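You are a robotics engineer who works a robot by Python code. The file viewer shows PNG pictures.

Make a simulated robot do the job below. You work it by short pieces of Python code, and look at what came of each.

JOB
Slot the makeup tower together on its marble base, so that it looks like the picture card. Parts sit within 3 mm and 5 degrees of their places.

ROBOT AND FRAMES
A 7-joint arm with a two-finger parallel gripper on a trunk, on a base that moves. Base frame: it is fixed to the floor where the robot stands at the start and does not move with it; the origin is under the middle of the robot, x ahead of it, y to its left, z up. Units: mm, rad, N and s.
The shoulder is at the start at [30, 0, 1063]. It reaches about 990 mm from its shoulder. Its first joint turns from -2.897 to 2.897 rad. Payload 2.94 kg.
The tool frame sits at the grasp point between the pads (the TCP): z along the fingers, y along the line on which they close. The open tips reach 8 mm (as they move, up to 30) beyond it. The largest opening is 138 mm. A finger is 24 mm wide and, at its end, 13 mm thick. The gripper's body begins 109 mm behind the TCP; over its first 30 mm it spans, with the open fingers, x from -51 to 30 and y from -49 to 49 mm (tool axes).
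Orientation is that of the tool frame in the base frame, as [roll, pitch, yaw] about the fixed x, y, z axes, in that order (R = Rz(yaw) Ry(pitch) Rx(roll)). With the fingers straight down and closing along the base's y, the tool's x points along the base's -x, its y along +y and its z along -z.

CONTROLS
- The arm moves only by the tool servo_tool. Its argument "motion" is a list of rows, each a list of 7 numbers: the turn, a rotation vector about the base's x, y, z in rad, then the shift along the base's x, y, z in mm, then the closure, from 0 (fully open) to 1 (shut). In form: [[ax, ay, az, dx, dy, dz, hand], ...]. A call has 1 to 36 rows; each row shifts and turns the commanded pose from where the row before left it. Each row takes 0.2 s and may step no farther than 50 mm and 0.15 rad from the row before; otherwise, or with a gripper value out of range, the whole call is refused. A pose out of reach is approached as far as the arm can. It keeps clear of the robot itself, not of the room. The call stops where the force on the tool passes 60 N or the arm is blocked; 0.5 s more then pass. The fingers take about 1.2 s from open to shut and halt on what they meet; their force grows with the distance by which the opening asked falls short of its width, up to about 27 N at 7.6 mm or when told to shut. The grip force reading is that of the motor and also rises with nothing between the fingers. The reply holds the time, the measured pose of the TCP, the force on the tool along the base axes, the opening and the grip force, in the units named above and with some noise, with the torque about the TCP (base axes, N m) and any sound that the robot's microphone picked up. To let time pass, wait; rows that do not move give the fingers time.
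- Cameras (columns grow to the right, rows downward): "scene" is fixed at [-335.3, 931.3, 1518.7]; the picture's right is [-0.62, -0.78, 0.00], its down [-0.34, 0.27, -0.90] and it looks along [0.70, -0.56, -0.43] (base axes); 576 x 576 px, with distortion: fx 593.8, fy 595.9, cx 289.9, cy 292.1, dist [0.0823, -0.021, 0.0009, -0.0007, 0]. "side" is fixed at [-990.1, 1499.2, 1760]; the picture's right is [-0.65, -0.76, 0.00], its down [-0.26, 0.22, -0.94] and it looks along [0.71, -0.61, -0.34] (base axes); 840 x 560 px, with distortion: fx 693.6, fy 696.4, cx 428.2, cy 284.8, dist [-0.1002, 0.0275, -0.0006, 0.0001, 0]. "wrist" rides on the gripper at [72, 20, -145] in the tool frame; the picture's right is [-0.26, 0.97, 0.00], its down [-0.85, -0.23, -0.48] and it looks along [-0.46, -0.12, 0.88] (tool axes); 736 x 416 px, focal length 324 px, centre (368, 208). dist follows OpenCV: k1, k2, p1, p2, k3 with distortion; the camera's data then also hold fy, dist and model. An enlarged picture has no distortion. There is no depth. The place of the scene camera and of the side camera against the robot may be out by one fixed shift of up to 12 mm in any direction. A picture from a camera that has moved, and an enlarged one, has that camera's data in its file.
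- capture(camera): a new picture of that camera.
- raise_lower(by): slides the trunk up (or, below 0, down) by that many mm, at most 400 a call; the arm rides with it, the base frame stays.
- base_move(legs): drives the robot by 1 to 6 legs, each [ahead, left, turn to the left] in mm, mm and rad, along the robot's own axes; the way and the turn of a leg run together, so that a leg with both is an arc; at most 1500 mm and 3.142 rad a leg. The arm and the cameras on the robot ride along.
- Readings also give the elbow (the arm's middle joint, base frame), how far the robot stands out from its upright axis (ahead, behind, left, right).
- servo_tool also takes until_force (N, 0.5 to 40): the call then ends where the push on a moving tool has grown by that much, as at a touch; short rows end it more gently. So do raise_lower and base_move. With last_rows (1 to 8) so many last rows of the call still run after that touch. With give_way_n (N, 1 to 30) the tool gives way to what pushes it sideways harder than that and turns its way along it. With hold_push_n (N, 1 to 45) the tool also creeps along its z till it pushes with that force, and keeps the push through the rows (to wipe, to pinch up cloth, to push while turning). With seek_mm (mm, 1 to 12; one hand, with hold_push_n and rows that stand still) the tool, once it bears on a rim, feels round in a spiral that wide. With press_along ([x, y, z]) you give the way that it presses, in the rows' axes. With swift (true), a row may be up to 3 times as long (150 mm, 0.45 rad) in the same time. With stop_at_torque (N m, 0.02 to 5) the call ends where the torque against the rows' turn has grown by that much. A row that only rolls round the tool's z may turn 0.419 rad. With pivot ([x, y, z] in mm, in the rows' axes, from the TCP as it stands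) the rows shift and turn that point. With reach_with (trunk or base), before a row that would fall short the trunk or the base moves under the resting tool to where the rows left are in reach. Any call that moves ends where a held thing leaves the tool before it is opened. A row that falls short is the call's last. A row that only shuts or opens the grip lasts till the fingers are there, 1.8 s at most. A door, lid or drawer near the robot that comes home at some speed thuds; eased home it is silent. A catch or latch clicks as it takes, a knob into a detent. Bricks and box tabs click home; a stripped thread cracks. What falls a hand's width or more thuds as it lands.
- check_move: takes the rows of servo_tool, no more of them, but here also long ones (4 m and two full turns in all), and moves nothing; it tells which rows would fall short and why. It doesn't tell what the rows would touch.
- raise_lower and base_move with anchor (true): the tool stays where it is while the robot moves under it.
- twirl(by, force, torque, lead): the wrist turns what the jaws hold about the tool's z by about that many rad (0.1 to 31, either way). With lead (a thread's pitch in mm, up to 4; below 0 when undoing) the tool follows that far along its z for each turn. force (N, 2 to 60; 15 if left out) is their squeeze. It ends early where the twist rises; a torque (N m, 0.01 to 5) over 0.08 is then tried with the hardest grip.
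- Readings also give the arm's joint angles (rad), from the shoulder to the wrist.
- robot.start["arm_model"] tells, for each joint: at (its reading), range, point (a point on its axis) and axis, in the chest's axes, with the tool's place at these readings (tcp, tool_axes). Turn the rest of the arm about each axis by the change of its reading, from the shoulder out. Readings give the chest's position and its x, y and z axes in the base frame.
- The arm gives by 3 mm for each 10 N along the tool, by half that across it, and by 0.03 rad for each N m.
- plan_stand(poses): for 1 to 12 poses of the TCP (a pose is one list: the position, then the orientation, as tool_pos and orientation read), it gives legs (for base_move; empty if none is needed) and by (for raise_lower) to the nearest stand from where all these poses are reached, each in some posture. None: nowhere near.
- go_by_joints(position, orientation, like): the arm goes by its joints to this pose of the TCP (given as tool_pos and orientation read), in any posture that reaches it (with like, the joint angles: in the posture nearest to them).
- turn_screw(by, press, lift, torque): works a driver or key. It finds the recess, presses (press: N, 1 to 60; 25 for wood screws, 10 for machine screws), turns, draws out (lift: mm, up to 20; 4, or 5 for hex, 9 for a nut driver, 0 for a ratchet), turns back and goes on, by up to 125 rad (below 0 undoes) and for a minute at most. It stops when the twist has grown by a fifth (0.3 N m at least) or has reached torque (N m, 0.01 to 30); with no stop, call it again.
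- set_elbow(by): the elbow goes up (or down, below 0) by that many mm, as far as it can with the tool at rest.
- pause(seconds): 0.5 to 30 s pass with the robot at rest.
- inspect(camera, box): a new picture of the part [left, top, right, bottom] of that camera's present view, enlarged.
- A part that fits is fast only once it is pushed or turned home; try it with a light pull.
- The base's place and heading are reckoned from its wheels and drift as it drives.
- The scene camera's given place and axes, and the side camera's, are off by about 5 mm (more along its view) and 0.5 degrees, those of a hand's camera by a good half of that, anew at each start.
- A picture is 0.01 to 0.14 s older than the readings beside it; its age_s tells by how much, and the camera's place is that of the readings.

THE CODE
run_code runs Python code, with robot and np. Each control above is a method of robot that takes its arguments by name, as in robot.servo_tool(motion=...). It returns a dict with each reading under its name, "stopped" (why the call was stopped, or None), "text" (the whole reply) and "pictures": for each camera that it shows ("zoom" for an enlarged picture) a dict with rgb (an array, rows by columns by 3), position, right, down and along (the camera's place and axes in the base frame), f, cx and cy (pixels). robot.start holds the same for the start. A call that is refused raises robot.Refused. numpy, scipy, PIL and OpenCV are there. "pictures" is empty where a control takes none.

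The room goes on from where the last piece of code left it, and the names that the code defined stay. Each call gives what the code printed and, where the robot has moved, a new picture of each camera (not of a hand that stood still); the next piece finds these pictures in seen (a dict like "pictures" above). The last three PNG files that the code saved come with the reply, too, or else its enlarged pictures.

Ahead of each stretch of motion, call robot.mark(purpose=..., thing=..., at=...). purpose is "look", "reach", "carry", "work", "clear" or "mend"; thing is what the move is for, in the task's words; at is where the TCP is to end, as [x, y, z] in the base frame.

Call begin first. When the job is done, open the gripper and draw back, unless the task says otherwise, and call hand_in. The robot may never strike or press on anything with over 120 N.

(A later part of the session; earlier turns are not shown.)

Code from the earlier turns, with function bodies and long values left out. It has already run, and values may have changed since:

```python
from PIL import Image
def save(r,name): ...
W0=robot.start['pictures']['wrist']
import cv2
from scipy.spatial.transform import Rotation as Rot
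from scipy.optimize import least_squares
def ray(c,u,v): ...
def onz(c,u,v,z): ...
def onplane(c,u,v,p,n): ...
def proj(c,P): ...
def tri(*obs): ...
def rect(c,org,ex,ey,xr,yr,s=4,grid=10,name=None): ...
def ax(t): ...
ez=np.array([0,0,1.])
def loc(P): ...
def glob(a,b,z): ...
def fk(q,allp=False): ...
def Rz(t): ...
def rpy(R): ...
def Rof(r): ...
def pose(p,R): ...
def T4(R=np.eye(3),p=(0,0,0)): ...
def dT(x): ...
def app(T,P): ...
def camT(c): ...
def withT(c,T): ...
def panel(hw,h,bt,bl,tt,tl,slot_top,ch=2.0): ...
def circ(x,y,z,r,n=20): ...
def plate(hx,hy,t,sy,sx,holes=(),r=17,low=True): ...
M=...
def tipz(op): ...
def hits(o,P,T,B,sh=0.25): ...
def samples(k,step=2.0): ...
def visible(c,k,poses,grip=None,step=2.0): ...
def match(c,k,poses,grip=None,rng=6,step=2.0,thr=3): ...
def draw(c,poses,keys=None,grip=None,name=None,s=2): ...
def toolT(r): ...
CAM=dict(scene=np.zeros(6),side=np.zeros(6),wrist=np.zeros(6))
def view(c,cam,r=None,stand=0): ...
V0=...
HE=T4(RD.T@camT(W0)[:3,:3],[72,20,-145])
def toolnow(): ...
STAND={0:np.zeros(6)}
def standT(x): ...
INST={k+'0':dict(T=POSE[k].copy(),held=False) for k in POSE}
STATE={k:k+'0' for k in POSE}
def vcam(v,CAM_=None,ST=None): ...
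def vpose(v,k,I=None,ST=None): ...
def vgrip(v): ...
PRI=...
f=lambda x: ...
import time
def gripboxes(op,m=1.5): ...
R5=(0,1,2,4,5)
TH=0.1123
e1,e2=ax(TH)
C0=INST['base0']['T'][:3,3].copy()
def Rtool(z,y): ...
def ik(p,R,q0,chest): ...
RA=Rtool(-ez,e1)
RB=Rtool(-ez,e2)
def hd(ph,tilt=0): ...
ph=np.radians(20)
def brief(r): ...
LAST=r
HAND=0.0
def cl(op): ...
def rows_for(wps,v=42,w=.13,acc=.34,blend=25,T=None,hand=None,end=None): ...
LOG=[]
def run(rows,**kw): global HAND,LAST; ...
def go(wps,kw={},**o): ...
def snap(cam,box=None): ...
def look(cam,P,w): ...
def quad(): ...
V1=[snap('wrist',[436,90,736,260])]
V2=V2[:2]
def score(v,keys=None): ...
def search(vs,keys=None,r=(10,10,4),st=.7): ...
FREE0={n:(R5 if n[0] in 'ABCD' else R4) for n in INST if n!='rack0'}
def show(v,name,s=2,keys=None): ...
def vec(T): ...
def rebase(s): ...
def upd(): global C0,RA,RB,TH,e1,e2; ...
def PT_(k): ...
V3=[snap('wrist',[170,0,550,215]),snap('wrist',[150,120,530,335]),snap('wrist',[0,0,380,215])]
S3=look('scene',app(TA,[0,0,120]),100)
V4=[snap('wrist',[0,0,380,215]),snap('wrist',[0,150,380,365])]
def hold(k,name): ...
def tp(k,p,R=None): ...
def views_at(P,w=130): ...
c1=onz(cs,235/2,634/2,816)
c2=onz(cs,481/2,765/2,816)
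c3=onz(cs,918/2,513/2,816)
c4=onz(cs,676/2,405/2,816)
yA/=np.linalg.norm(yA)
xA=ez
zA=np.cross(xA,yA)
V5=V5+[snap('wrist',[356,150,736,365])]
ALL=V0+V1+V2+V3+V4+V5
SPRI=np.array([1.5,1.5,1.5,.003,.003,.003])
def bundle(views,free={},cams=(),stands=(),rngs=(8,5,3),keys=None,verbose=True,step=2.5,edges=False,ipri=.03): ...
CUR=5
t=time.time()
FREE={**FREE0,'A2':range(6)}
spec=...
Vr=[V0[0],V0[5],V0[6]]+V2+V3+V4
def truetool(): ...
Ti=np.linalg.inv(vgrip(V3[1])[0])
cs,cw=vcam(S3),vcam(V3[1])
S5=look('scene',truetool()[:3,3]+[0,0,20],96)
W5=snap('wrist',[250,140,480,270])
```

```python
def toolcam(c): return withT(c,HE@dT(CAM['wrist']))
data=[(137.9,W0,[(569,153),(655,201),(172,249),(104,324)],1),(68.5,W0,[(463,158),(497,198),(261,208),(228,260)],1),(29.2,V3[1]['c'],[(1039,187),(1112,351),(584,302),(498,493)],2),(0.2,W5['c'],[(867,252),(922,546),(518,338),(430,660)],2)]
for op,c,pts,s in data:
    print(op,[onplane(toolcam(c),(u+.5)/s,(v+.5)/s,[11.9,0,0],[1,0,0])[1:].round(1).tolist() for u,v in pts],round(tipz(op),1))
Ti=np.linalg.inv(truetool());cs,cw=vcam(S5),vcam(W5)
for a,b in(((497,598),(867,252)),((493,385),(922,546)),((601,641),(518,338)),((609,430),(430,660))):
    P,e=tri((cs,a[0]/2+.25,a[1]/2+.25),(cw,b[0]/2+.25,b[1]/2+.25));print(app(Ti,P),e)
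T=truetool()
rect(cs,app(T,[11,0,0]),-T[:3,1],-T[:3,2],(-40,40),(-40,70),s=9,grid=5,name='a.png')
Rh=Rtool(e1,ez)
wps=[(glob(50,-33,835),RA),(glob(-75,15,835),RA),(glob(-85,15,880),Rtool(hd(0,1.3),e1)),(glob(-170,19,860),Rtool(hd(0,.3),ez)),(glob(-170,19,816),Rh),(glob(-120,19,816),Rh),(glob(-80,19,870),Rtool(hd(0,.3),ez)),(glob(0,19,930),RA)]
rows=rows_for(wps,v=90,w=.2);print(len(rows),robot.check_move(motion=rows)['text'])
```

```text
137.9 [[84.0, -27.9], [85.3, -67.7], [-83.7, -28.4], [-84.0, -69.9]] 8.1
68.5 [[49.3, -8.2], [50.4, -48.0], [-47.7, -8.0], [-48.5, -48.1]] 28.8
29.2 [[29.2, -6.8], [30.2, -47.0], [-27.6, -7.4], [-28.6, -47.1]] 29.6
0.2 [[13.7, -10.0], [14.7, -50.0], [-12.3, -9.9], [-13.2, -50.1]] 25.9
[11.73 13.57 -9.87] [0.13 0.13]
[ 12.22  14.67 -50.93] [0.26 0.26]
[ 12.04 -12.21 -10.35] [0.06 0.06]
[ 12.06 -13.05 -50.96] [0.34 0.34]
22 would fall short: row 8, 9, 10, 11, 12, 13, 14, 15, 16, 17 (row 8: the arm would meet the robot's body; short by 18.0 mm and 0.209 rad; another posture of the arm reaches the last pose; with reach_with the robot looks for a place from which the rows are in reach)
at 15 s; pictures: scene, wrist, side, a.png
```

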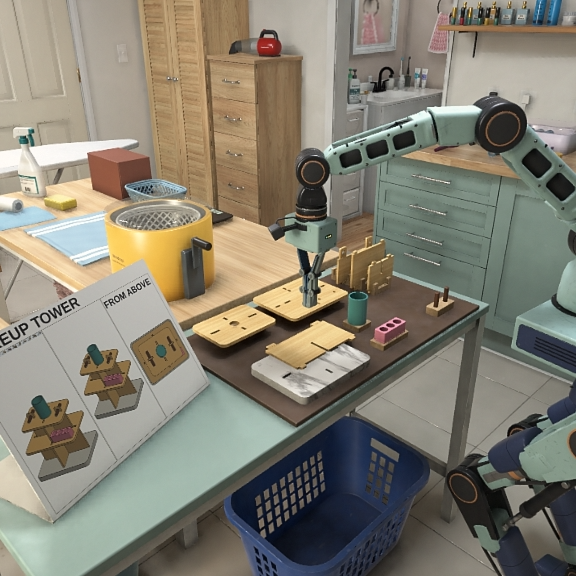

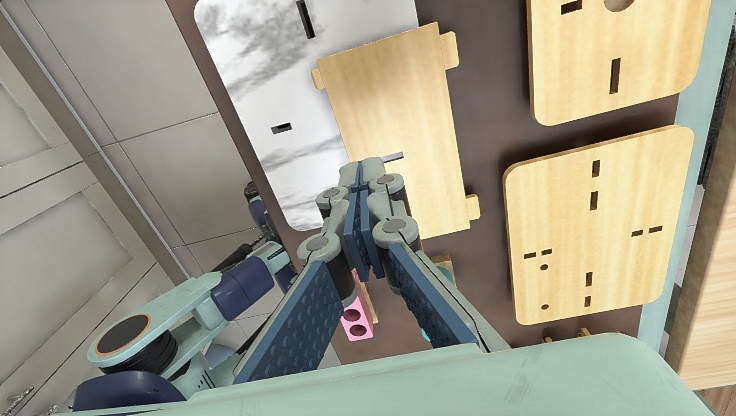

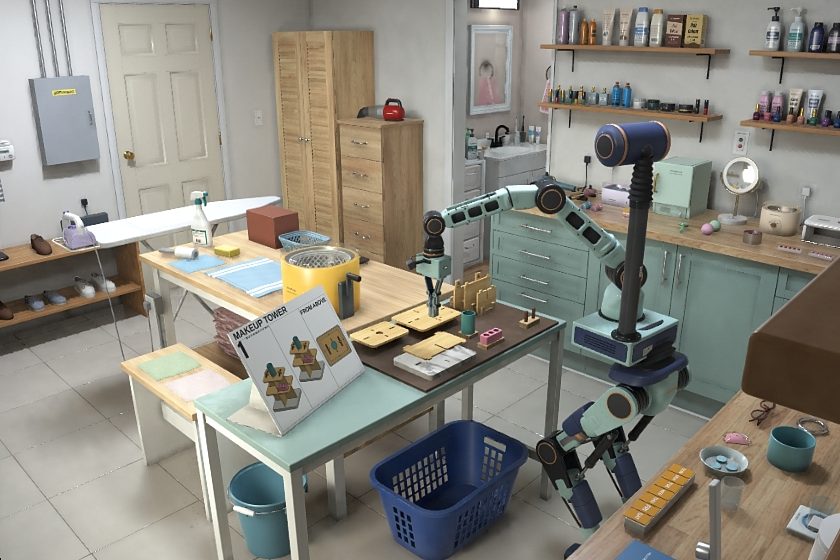

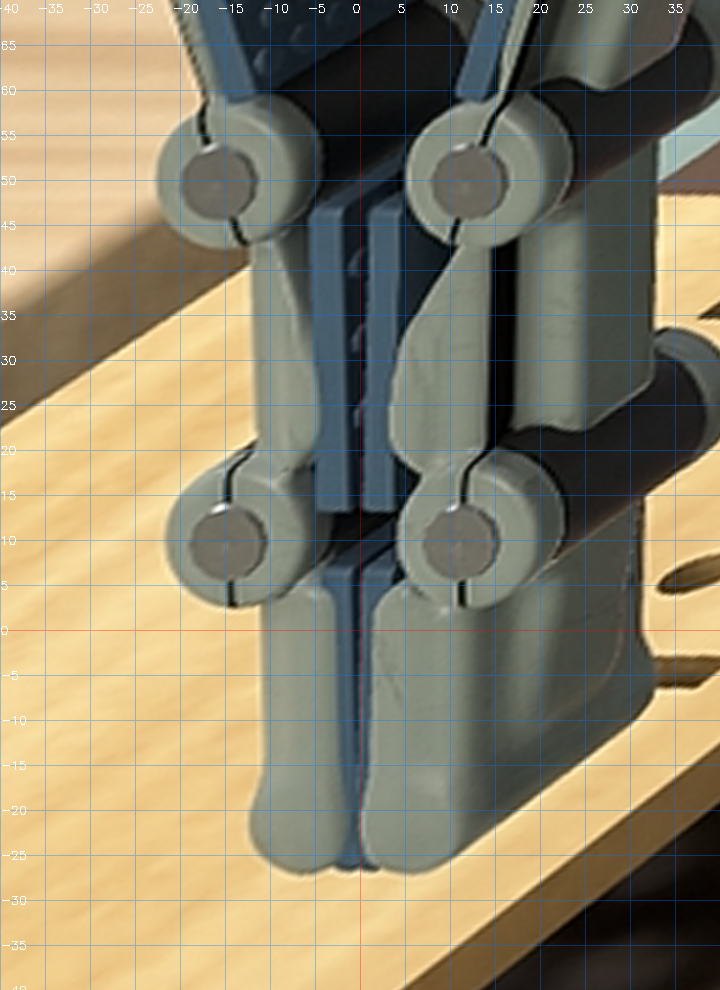

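```python
BC=np.array([138.3,-302,0])
def emu(wps,turn=0,shift=(0,0,0)):
    Q=Rz(-turn);return [(BC+Q@(np.array(w[0])-BC-np.array(shift)),Q@w[1]) for w in wps]
def chk(wps):
    T=toolnow();p,R=T[:3,3],T[:3,:3];rows=[]
    for w in wps:
        rows.append([*map(float,Rot.from_matrix(w[1]@R.T).as_rotvec()),*map(float,w[0]-p),.8]);p,R=w[0],w[1]
    return robot.check_move(motion=rows)['text'][:210]
wps=[(glob(50,-33,835),RA),(glob(-75,15,835),RA),(glob(-85,15,880),Rtool(hd(0,1.3),e1)),(glob(-130,15,880),Rtool(hd(0,.8),e1)),(glob(-165,19,850),Rtool(hd(0,.3),ez)),(glob(-165,19,816),Rh),(glob(-120,19,816),Rh),(glob(-80,19,870),Rtool(hd(0,.3),ez)),(glob(0,19,930),RA)]
for turn in (0,.2,.35,.5,.7):print(turn,chk(emu(wps,turn)))
for turn in (0,.35,.5,.7):
  for sg in(1,-1):
    w2=[(glob(0,0,1000),RB),(glob(80,-200,980),Rtool(hd(ph,.8),sg*hd(ph,.8-np.pi/2)+e2)),(glob(110,-280,860),Rtool(hd(ph,.14),sg*ez)),(glob(155,-265,840),Rtool(hd(ph,.14),sg*ez)),(glob(150,-265,960),Rtool(hd(ph),sg*ez)),(glob(-59,-75,950),Rtool(hd(ph),sg*ez)),(glob(-59,-75,913),Rtool(hd(ph),sg*ez))]
    print('mid',turn,sg,chk(emu(w2,turn)))
```

```text
0 would fall short: row 4, 5, 6, 7, 8, 9 (row 4: the arm would meet the robot's body; short by 20.0 mm and 0.227 rad; another posture of the arm reaches the last pose; with reach_with the robot looks for a place 
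0.2 would fall short: row 4, 5, 6, 7, 8, 9 (row 4: the arm would meet the robot's body; short by 13.0 mm and 0.14 rad; another posture of the arm reaches the last pose; with reach_with the robot looks for a place f
0.35 would fall short: row 4, 5, 6, 7, 8, 9 (row 4: the arm would meet the robot's body; short by 4.0 mm and 0.052 rad; another posture of the arm reaches the last pose; with reach_with the robot looks for a place f
0.5 would fall short: row 5, 6, 7, 8, 9 (row 5: the arm would meet the robot's body; short by 39.0 mm and 0.419 rad; another posture of the arm reaches the last pose; with reach_with the robot looks for a place fro
0.7 would fall short: row 5, 6, 7, 8 (row 5: the arm would meet the robot's body; short by 17.0 mm and 0.192 rad; another posture of the arm reaches the last pose; with reach_with the robot looks for a place from w
mid 0 1 every row is in reach
mid 0 -1 would fall short: row 6 (row 6: the arm would meet the robot's body; short by 225.0 mm and 0.0 rad; another posture of the arm reaches the last pose; with reach_with the robot looks for a place from which the r
mid 0.35 1 every row is in reach
mid 0.35 -1 every row is in reach
mid 0.5 1 every row is in reach
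mid 0.5 -1 every row is in reach
mid 0.7 1 every row is in reach
mid 0.7 -1 every row is in reach
at 15 s; pictures: scene, wrist, side
```

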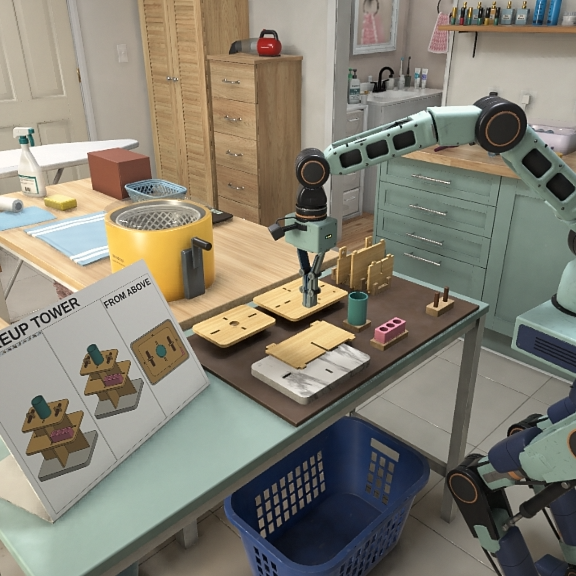

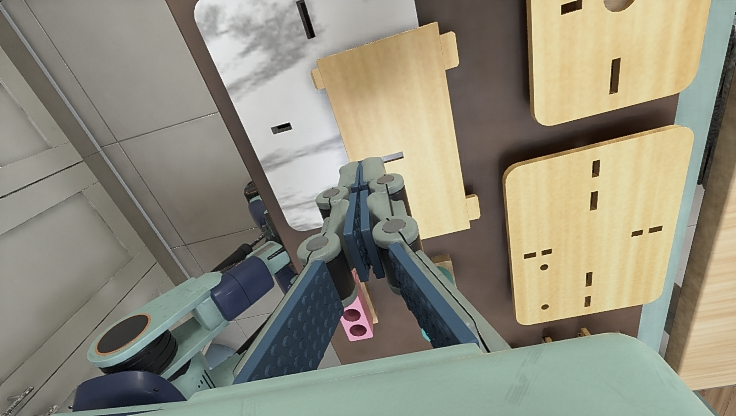

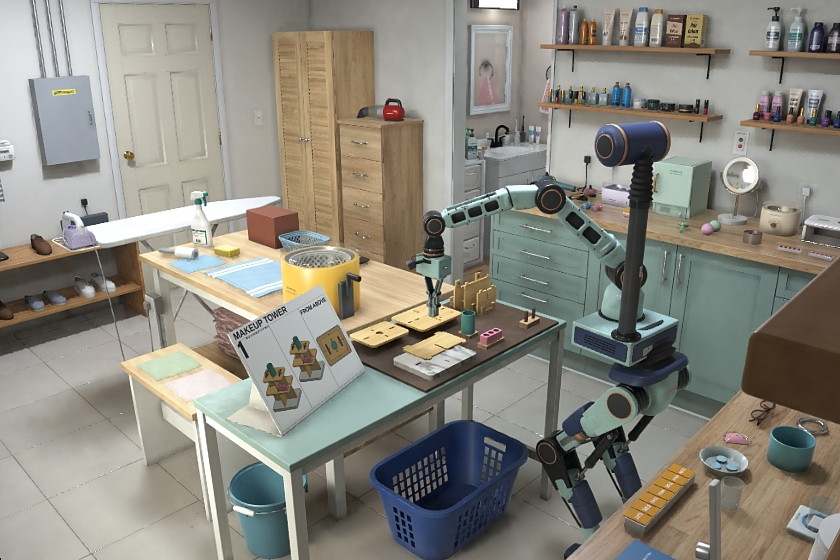

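```python
RF=Rtool(-ez,-e1);Rh=Rtool(e1,-ez)
wps=[(glob(35,-25,920),RB),(glob(50,-33,880),RF),(glob(50,-70,835),RF),(glob(-75,0,835),RF),(glob(-85,0,880),Rtool(hd(0,1.3),-e1)),(glob(-130,0,880),Rtool(hd(0,.8),-e1)),(glob(-165,0,850),Rtool(hd(0,.3),-ez)),(glob(-165,0,812),Rh),(glob(-120,0,812),Rh),(glob(-80,0,870),Rtool(hd(0,.3),-ez)),(glob(0,-19,930),RF)]
for turn in (0,.2,.35,.5):print(turn,chk(emu(wps,turn)))
q=np.array(LAST['joint angles'])
for p,R in wps:
    q,e=ik(p,R,q,BC+[0,0,1063]);print(q,round(e,2))
```

```text
0 every row is in reach
0.2 every row is in reach
0.35 every row is in reach
0.5 every row is in reach
[-0.74  0.79  0.31  1.2  -0.24  1.18  0.94] 0.0
[-0.56  0.91  0.61  1.22 -0.52  1.17 -0.5 ] 0.0
[-0.49  0.9   0.59  1.38 -0.54  1.02 -0.5 ] 0.0
[-0.7   0.83  0.6   1.52 -0.54  0.96 -0.23] 0.0
[-0.85  0.65  0.51  1.68 -0.73  0.89  0.04] 0.0
[-1.25  0.65  0.37  1.89 -1.28  1.04  0.79] 0.0
[-1.6   0.96  0.2   1.84 -1.49  1.45  1.22] 0.0
[-1.72  1.25  0.08  1.66 -1.53  1.66  1.34] 0.0
[-1.66  1.25  0.04  1.67 -1.59  1.6   1.34] 0.0
[-1.5   0.9   0.1   1.85 -1.6   1.32  1.16] 0.0
[-0.42  0.93  1.01  1.29 -0.77  1.32 -0.26] 0.0
at 15 s; pictures: scene, wrist, side
```

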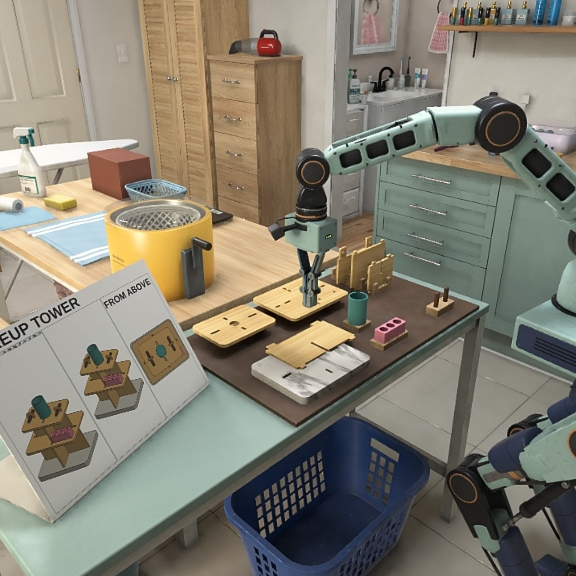

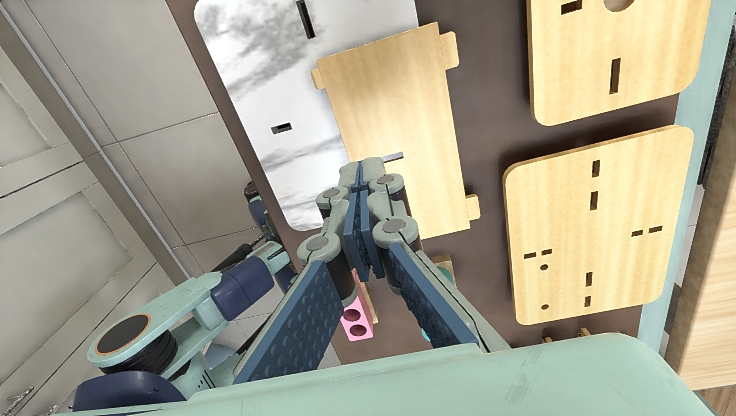

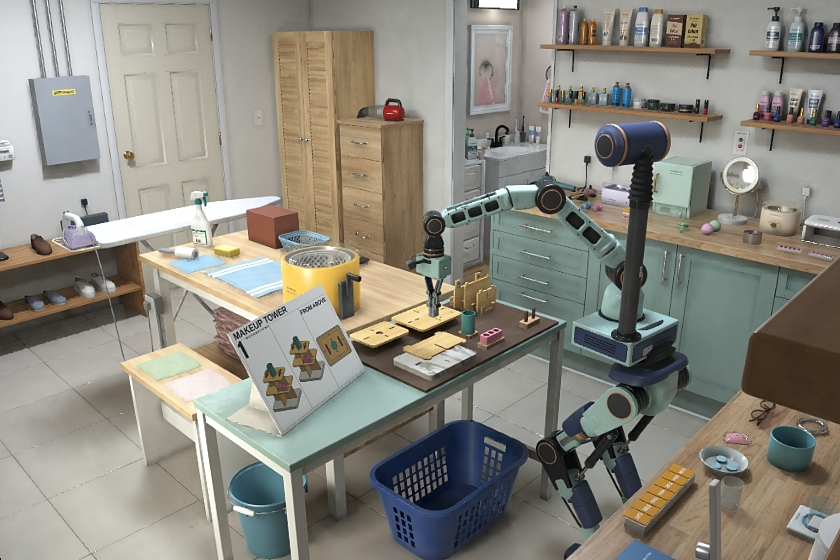

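```python
CMD=toolnow();FY=0.7
def run(rows,**kw):
    global LAST,HAND,CMD,CUR
    assert len(rows)<=36,len(rows)
    r=robot.servo_tool(motion=rows,**kw);LAST=r;HAND=rows[-1][6];brief(r);T=toolnow()
    if r['stopped']:CMD=T.copy()
    else:
        for w in rows:CMD=T4(Rot.from_rotvec(w[:3]).as_matrix()@CMD[:3,:3],CMD[:3,3]+w[3:6])
        print('  meas-cmd',T[:3,3]-CMD[:3,3],Rot.from_matrix(T[:3,:3]@CMD[:3,:3].T).as_rotvec()*1000)
    n=max(STAND)+1;STAND[n]=STAND[CUR].copy();CUR=n
    LOG.append((r['time'],toolT(r),T,r['joint angles'],r['ft_force'],r['ft_torque']));return r
def brief(r):
    print('t',r['time'],'| stopped:',r['stopped'],'| F',r['ft_force'],'M',r['ft_torque'],'| open',r['opening'],r['finger_force'],'| q',r['joint angles'],'| chest',r['chest position'])
    for k in r:
        if k not in('stopped','text','time','tool_pos','orientation','ft_force','ft_torque','opening','finger_force','joint angles','elbow','trunk travel left (down, up)','robot x, y, heading','stands out','chest position','chest axes','pictures') and not k.startswith(('joints allow','stopped in')):print('  ',k,':',r[k])
def go(wps,kw={},cmd=True,tail=0,**o):
    rows=rows_for(wps,T=standT(STAND[CUR])@(CMD if cmd else toolnow()),**o);rows+=[[0,0,0,0,0,0,rows[-1][6]]]*tail
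    r=run(rows,**kw);T=truetool()
    Rl=[w[1] for w in wps if len(w)>1 and w[1] is not None]
    print('  err',T[:3,3]-wps[-1][0],Rot.from_matrix(T[:3,:3]@Rl[-1].T).as_rotvec()*1000 if Rl else '','loc',loc(T[:3,3]));return r
def wviews(): return [snap('wrist',b) for b in([0,0,380,215],[356,0,736,215],[0,170,380,385],[356,170,736,385])]
def locate(extra=[],free={},rngs=(10,6,3,2.5),keys=None):
    V=wviews()+extra
    bundle(V,free,stands=(CUR,),rngs=rngs,keys=keys);T=truetool();print('tool loc',loc(T[:3,3]));return V
TA=PT_('A');Rg=Rtool(-ez,TA[:3,2]);pg=app(TA,[0,19,50])-FY*Rg[:,1];pg[2]=C0[2]+1.5+23.2
robot.mark(purpose='mend',thing='long lower panel',at=pg.tolist())
T=truetool()
go([((T[:3,3]+pg)/2+[0,0,22],RB,cl(60)),(pg+[0,0,35],Rg,cl(114)),(pg+[0,0,10],Rg,cl(114))],w=.145,blend=12)
V6=locate([look('scene',glob(40,-33,830),110)])
ALL+=V6
bundle(ALL,FREE,cams=('scene','side','wrist'),stands=sorted({v['stand'] for v in ALL}),rngs=(3,),verbose=False);upd();print(CAM,STAND,C0,TH,loc(truetool()[:3,3]))
show(V6[-1],'a.png');
```

```text
t 20.3 | stopped: None | F [-0.1, -0.2, 0.1] M [0.0, 0.0, 0.0] | open 112.8 0.1 | q [-0.576, 0.956, 0.576, 1.23, -0.527, 1.105, -0.494] | chest [138.7, -302.1, 1065.0]
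  meas-cmd [ 1.87 -0.07  0.77] [-4.91 -1.62 -3.64]
  err [1.94 0.04 0.78] [-4.27 -2.26 -3.64] loc [ 51.91 -33.05 844.49]
wrist 20.3 A:43/0.21 mid:84/0.09 top:12/0.15
wrist 20.3 A:75/0.66 base:48/0.22
wrist 20.3 A:46/0.19 base:16/0.03 mid:14/0.08 top:180/0.13
wrist 20.3 A:53/0.59 base:23/0.21
scene 20.3 A:214/0.16 B:1/0.44 base:209/0.19 mid:210/0.11 top:88/0.10
stand 6 [ 1.79 -2.97  0.14] [0.23 1.4  0.25]
tool loc [ 52.54 -35.21 844.23]
{'scene': array([-0.  ,  2.44, -5.95, -0.  , -0.  ,  0.  ]), 'side': array([ 1.65, -0.85, -6.36,  0.  , -0.  , -0.  ]), 'wrist': array([ 1.  , -0.13,  0.02, -0.  ,  0.  , -0.  ])} {0: array([-1.47,  1.81, -2.32,  0.  ,  0.  ,  0.01]), 1: array([ 0.68,  1.4 , -0.27, -0.  ,  0.  , -0.  ]), 2: array([-0.33,  0.69, -0.82,  0.  , -0.  , -0.  ]), 3: array([-1.09, -0.15, -0.07, -0.  ,  0.  , -0.  ]), 4: array([-0.55, -0.24,  0.66,  0.  ,  0.  ,  0.  ]), 5: array([ 1.01, -0.96,  0.46,  0.  ,  0.  ,  0.  ]), 6: array([ 0.59, -0.97,  0.16,  0.  ,  0.  ,  0.  ])} [500.64 205.15 809.11] 0.1141215970550776 [ 52.28 -34.14 844.26]
at 20 s; pictures: scene, wrist, side, a.png
```

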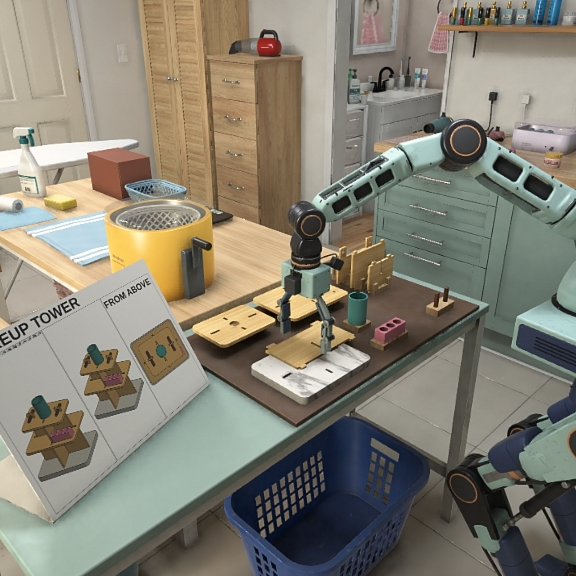

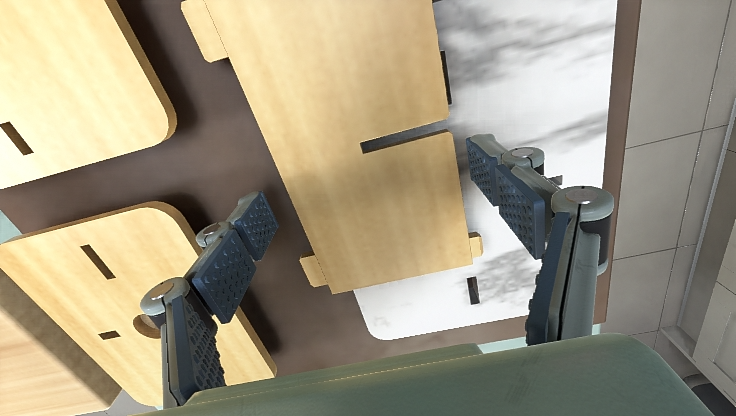

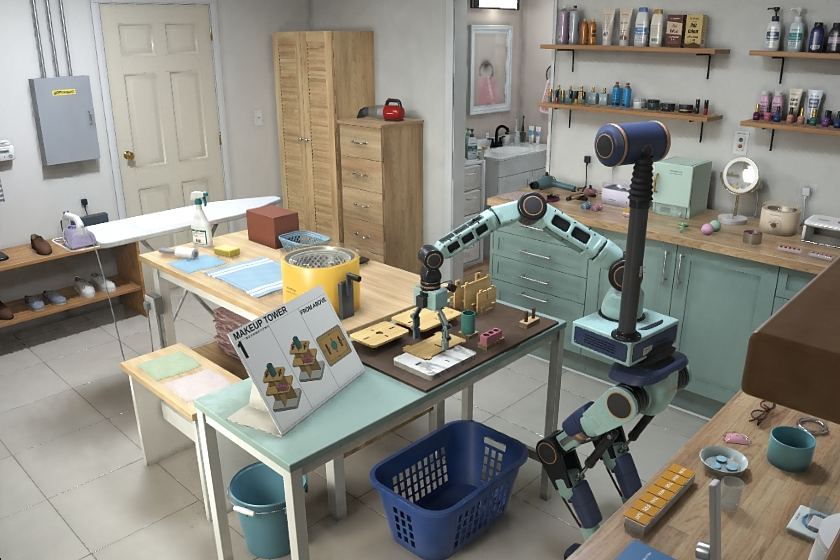

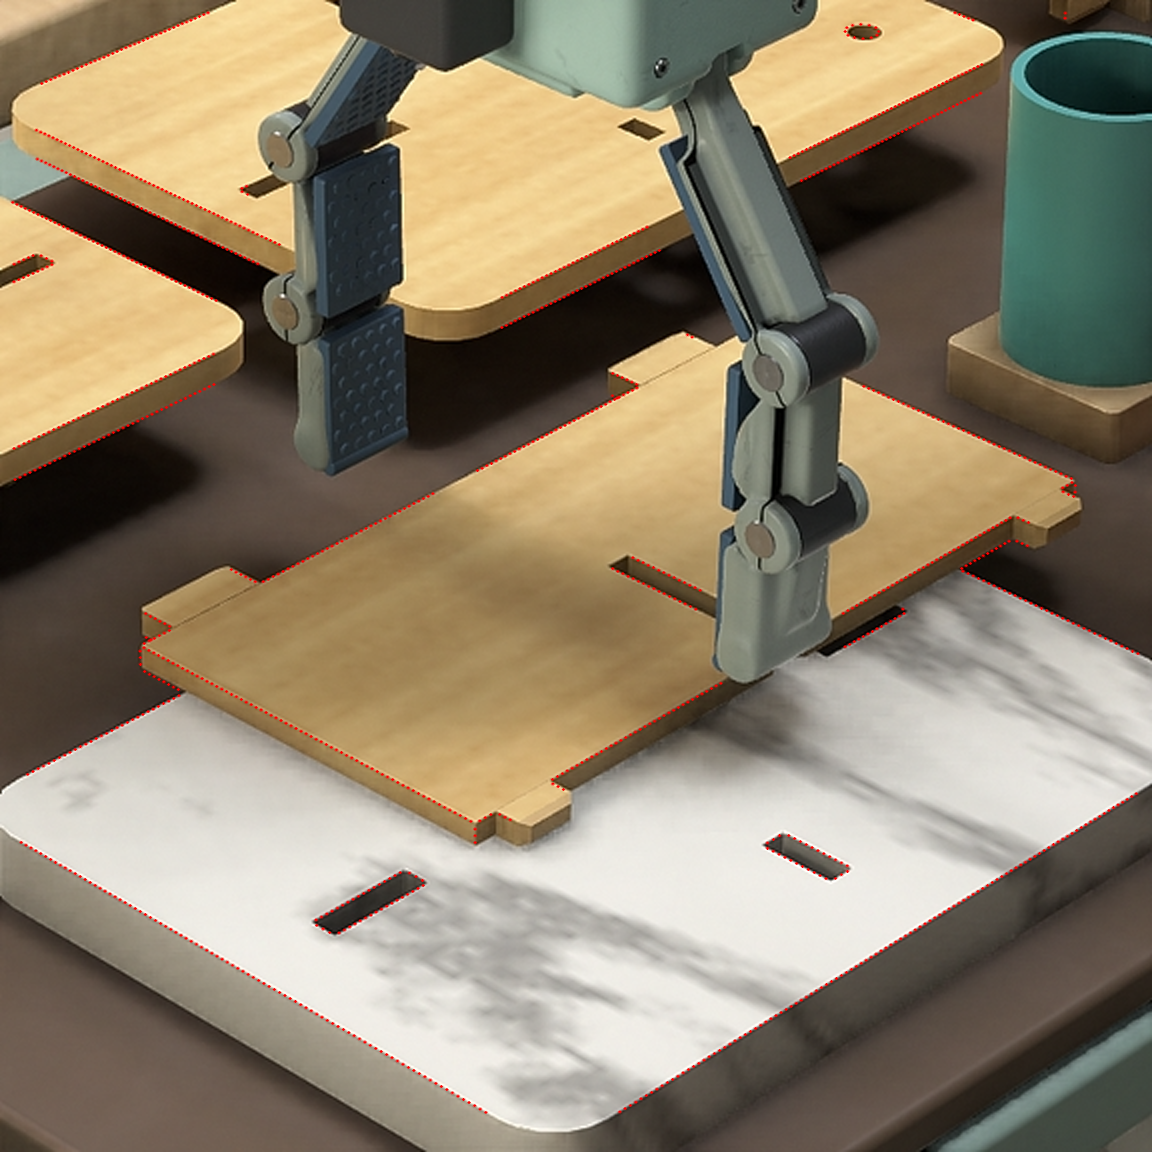

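```python
for op,c,pts,s in data:
    print(op,[onplane(toolcam(c),(u+.5)/s,(v+.5)/s,[13,0,0],[1,0,0])[1:].round(1).tolist() for u,v in pts],round(tipz(op),1))
T=truetool();Ti=np.linalg.inv(T);cs=vcam(V6[-1])
tips=[app(Ti,onplane(cs,u/2,v/2,app(T,[0,-56.2,0]),T[:3,1])) for u,v in((335,474),(408,436))];print(tips,tipz(112.8))
FY=0.3
TA=PT_('A');Rg=Rtool(-ez,TA[:3,2]);pg=app(TA,[0,19,50])-FY*Rg[:,1];pg[2]=C0[2]+1.2+np.mean([t[2] for t in tips])+tipz(100)-tipz(112.8)
print(pg)
assert 832<pg[2]<836
go([(pg,Rg,cl(108))],v=8)
run([[0,0,0,0,0,0,cl(94)]])
print(loc(truetool()[:3,3]))
v=look('scene',glob(40,-33,830),110);show(v,'a.png');
```

```text
137.9 [[83.8, -27.8], [85.0, -67.7], [-84.1, -28.3], [-84.5, -69.8]] 8.1
68.5 [[49.0, -8.1], [50.1, -47.9], [-48.1, -7.9], [-48.9, -48.0]] 28.8
29.2 [[28.9, -6.7], [29.9, -46.9], [-28.0, -7.3], [-29.1, -47.0]] 29.6
0.2 [[13.3, -9.9], [14.4, -50.0], [-12.7, -9.8], [-13.6, -50.1]] 25.9
[array([-11.9 , -56.2 ,  18.61]), array([ 11.26, -56.2 ,  18.36])] 19.41954429740575
[553.81 178.1  832.6 ]
t 21.4 | stopped: None | F [0.0, -0.2, -0.6] M [0.0, 0.03, 0.02] | open 109.3 0.0 | q [-0.579, 0.972, 0.571, 1.236, -0.534, 1.084, -0.492] | chest [138.7, -302.1, 1065.0]
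  meas-cmd [ 2.97 -0.04 -1.51] [-5.41 -0.94 -0.99]
  err [ 2.95 -0.03 -1.52] [-5.41 -0.94 -0.98] loc [ 52.67 -33.29 831.08]
t 22.6 | stopped: None | F [-0.1, -1.1, 2.0] M [-0.11, 0.1, 0.0] | open 99.9 15.6 | q [-0.581, 0.97, 0.571, 1.234, -0.534, 1.086, -0.492] | chest [138.6, -302.3, 1065.0]
   mean force : [-0.64, 0.0, 1.35]
  meas-cmd [ 2.08 -1.34 -0.04] [-6.06 -2.59 -1.95]
[ 51.64 -34.49 832.56]
at 23 s; pictures: scene, wrist, side, a.png
```

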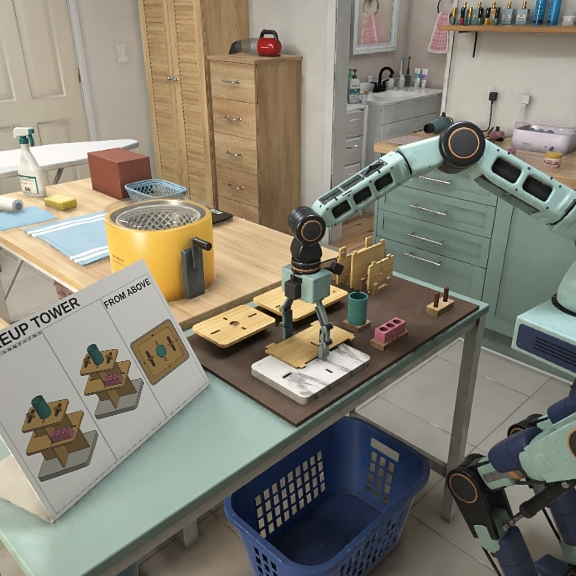

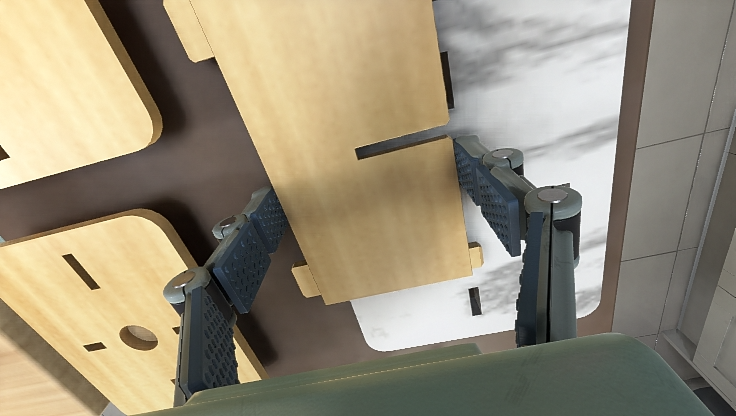

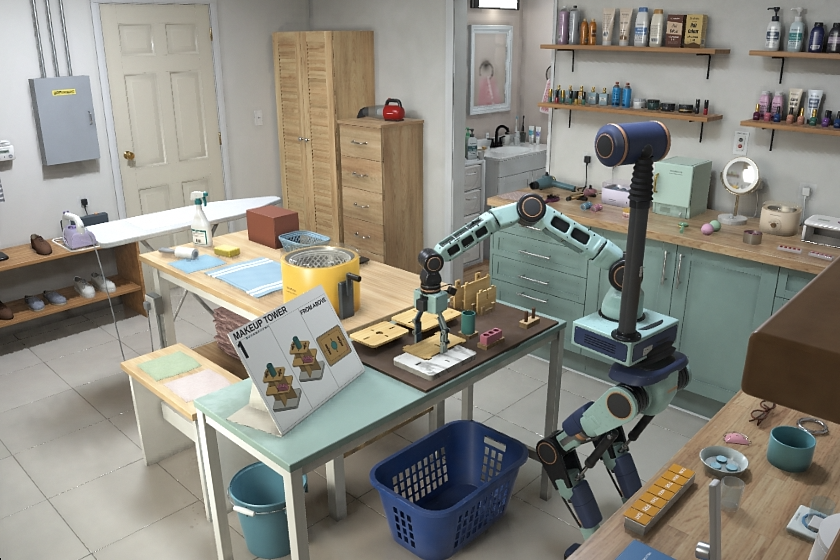

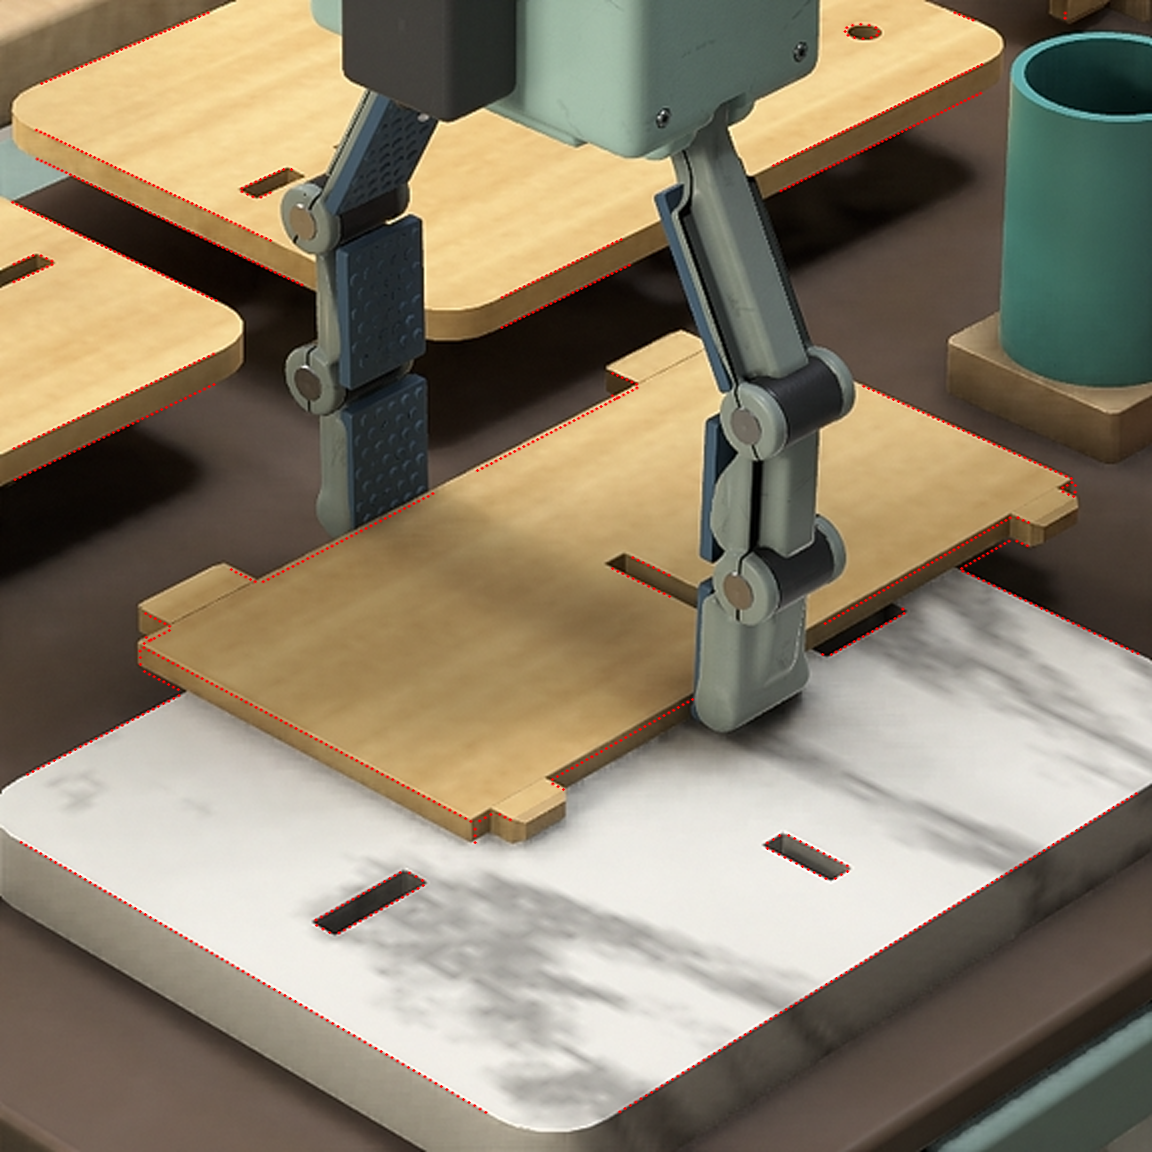

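```python
hold('A','A3');INST['A3']['T'][1,3]-=1.1
zt=truetool()[2,3]
RF=Rtool(-ez,-e1)
robot.mark(purpose='mend',thing='long lower panel',at=glob(-73,19,zt).tolist())
go([(glob(49,-32,zt+7),),(glob(-70,18,zt+7),RF),(glob(-73,19,zt+1.5),RF)],v=22,blend=5,acc=.25,end=.2)
V7=locate([look('scene',glob(-50,0,830),130)],free={'A3':range(6)})
print(loc(app(vpose(V7[0],'A'),[0,0,100])),vpose(V7[0],'A'))
show(V7[-1],'a.png');
```

```text
t 25.3 | stopped: None | F [0.0, 0.0, -1.6] M [0.02, 0.01, 0.0] | open 99.9 15.4 | q [-0.745, 0.869, 0.572, 1.438, -0.517, 0.986, -0.246] | chest [138.7, -302.1, 1065.0]
  meas-cmd [1.56 0.1  0.27] [1.06 2.59 8.07]
  err [1.54 0.03 0.46] [1.06 2.59 8.06] loc [-71.46  18.86 834.51]
wrist 25.3 A:38/0.19 base:73/0.14
wrist 25.3 A:78/0.32 base:2/0.81
wrist 25.3 A:36/0.28 base:106/0.13 top:63/0.11
wrist 25.3 A:47/0.17 base:10/0.06
scene 25.3 A:256/0.22 base:158/0.07 mid:106/0.09 top:37/0.06
stand 9 [ 0.08 -2.84 -0.18] [0.64 2.34 0.58]
A3 [ 18.59 -49.65  21.73] [-1215.72  1206.33  1205.45] 
tool loc [-72.21  17.06 834.41]
[-122.47   -1.67  813.12] [[  0.01  -0.12  -0.99 478.43]
 [ -0.01   0.99  -0.12 201.5 ]
 [  1.     0.01   0.01 812.48]
 [  0.     0.     0.     1.  ]]
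at 25 s; pictures: scene, wrist, side, a.png
```

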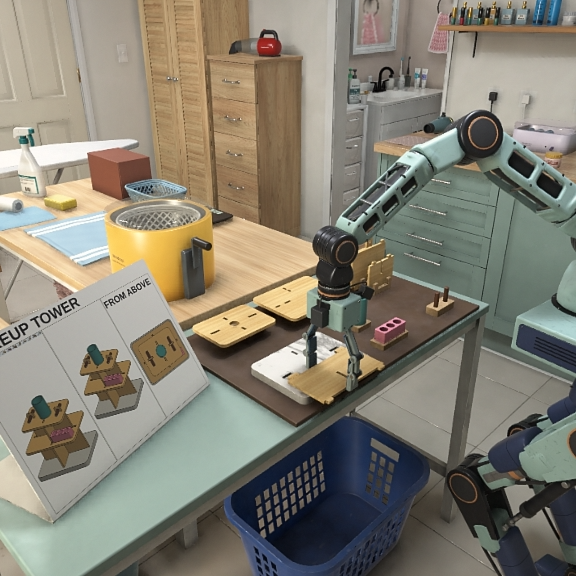

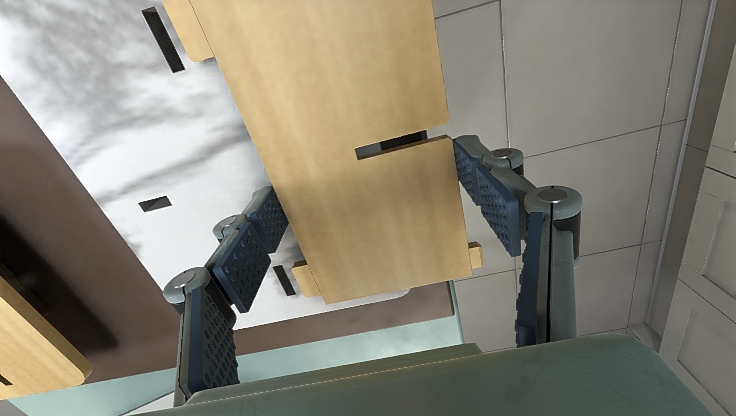

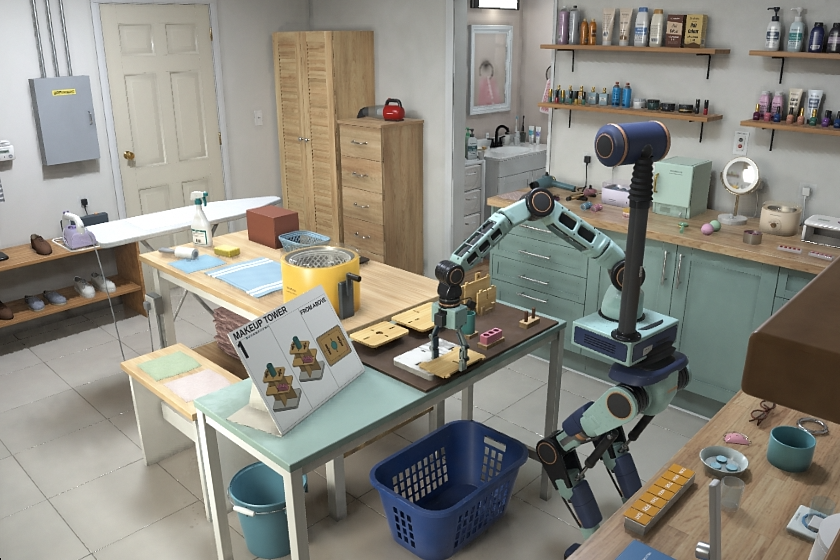

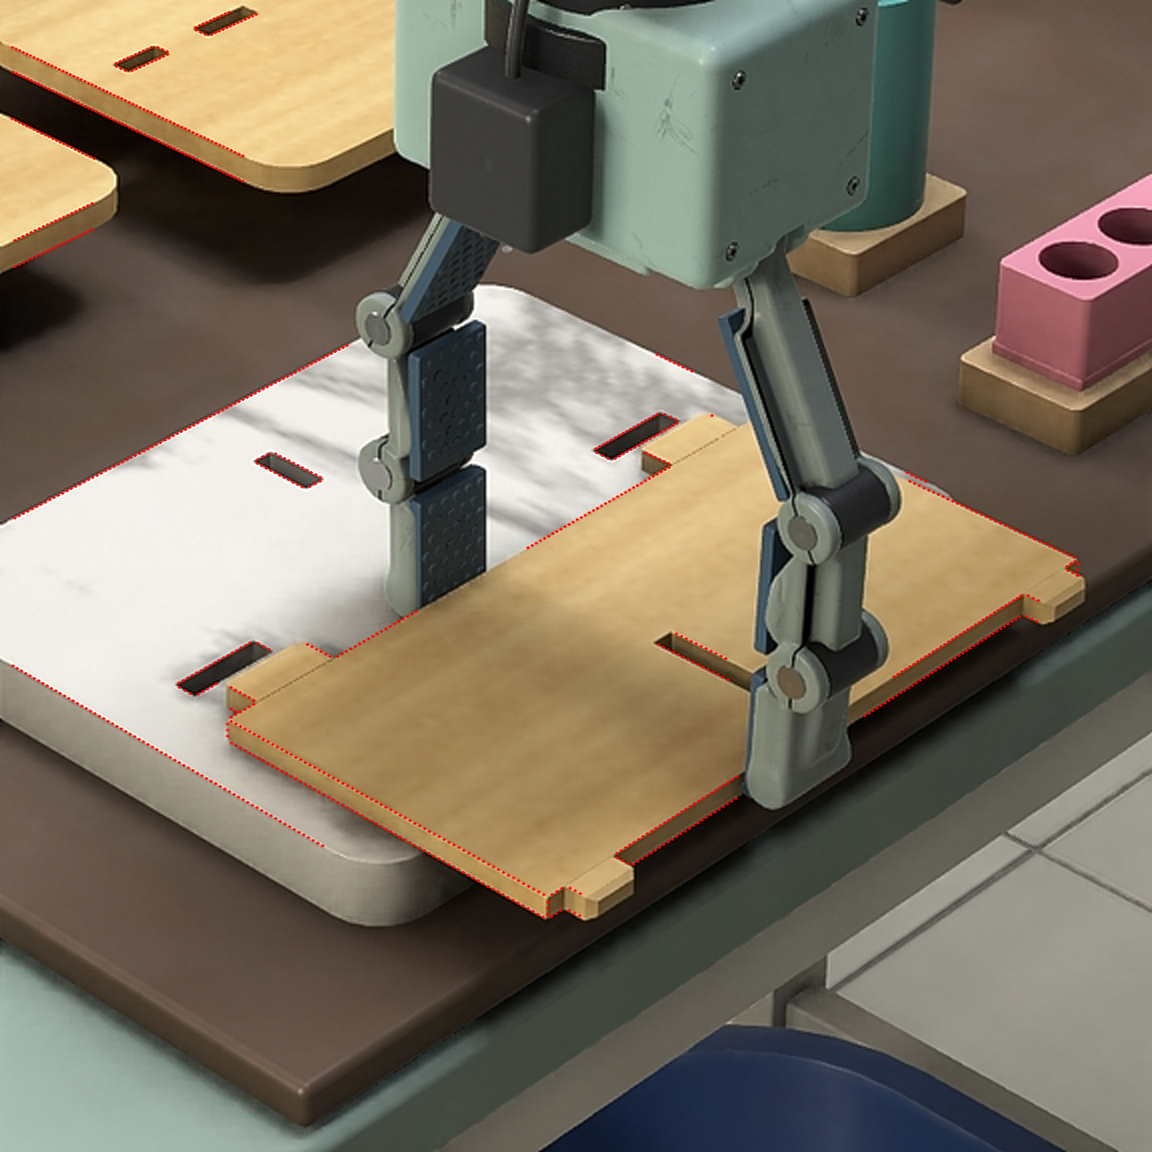

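```python
def release(k,name):
    INST[name]=dict(T=truetool()@INST[STATE[k]]['T'],held=False);STATE[k]=name
release('A','A4')
robot.mark(purpose='mend',thing='long lower panel',at=glob(-118,-21,815).tolist())
run([[0,0,0,0,0,0,cl(112)]])
Rh=Rtool(e1,-ez)
go([(glob(-75,16,872),RF,cl(112)),(glob(-130,0,885),Rtool(hd(0,.85),-e1),cl(60)),(glob(-172,-20,845),Rtool(hd(0,.15),-ez),cl(16)),(glob(-160,-21,815),Rh,cl(16))],blend=15,end=.22)
V8=wviews()+[look('scene',glob(-100,0,815),110)]
bundle(V8[-1:],{'A4':range(6)},rngs=(5,3))
show(V8[-1],'a.png');v=snap('wrist',[200,80,500,250]);V8.append(v);show(v,'b.png');
```

```text
t 25.8 | stopped: None | F [0.8, 0.0, 0.6] M [0.02, 0.01, 0.0] | open 112.3 0.0 | q [-0.745, 0.867, 0.571, 1.438, -0.515, 0.984, -0.239] | chest [138.7, -302.2, 1065.0]
   mean force : [-0.25, 0.2, -0.55]
  meas-cmd [ 0.76 -1.03 -0.15] [ 1.    3.36 -2.95]
t 29.6 | stopped: None | F [-0.5, 1.0, 0.5] M [-0.01, 0.0, 0.0] | open 16.1 0.2 | q [-1.794, 1.229, -0.014, 1.724, -1.463, 1.581, 1.379] | chest [138.7, -302.2, 1064.7]
  meas-cmd [-0.17 -0.44  0.27] [-4.76 -1.81 -2.58]
  err [-0.19 -0.48  0.43] [-3.29 -1.65 -2.9 ] loc [-160.24  -21.45  815.43]
scene 29.6 A:265/0.10 base:138/0.11
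A4 [479.94 199.83 810.65] [   87.24 -1567.44    89.04] [-21.18  -2.93 810.65]
at 30 s; pictures: scene, wrist, side, a.png, b.png
```

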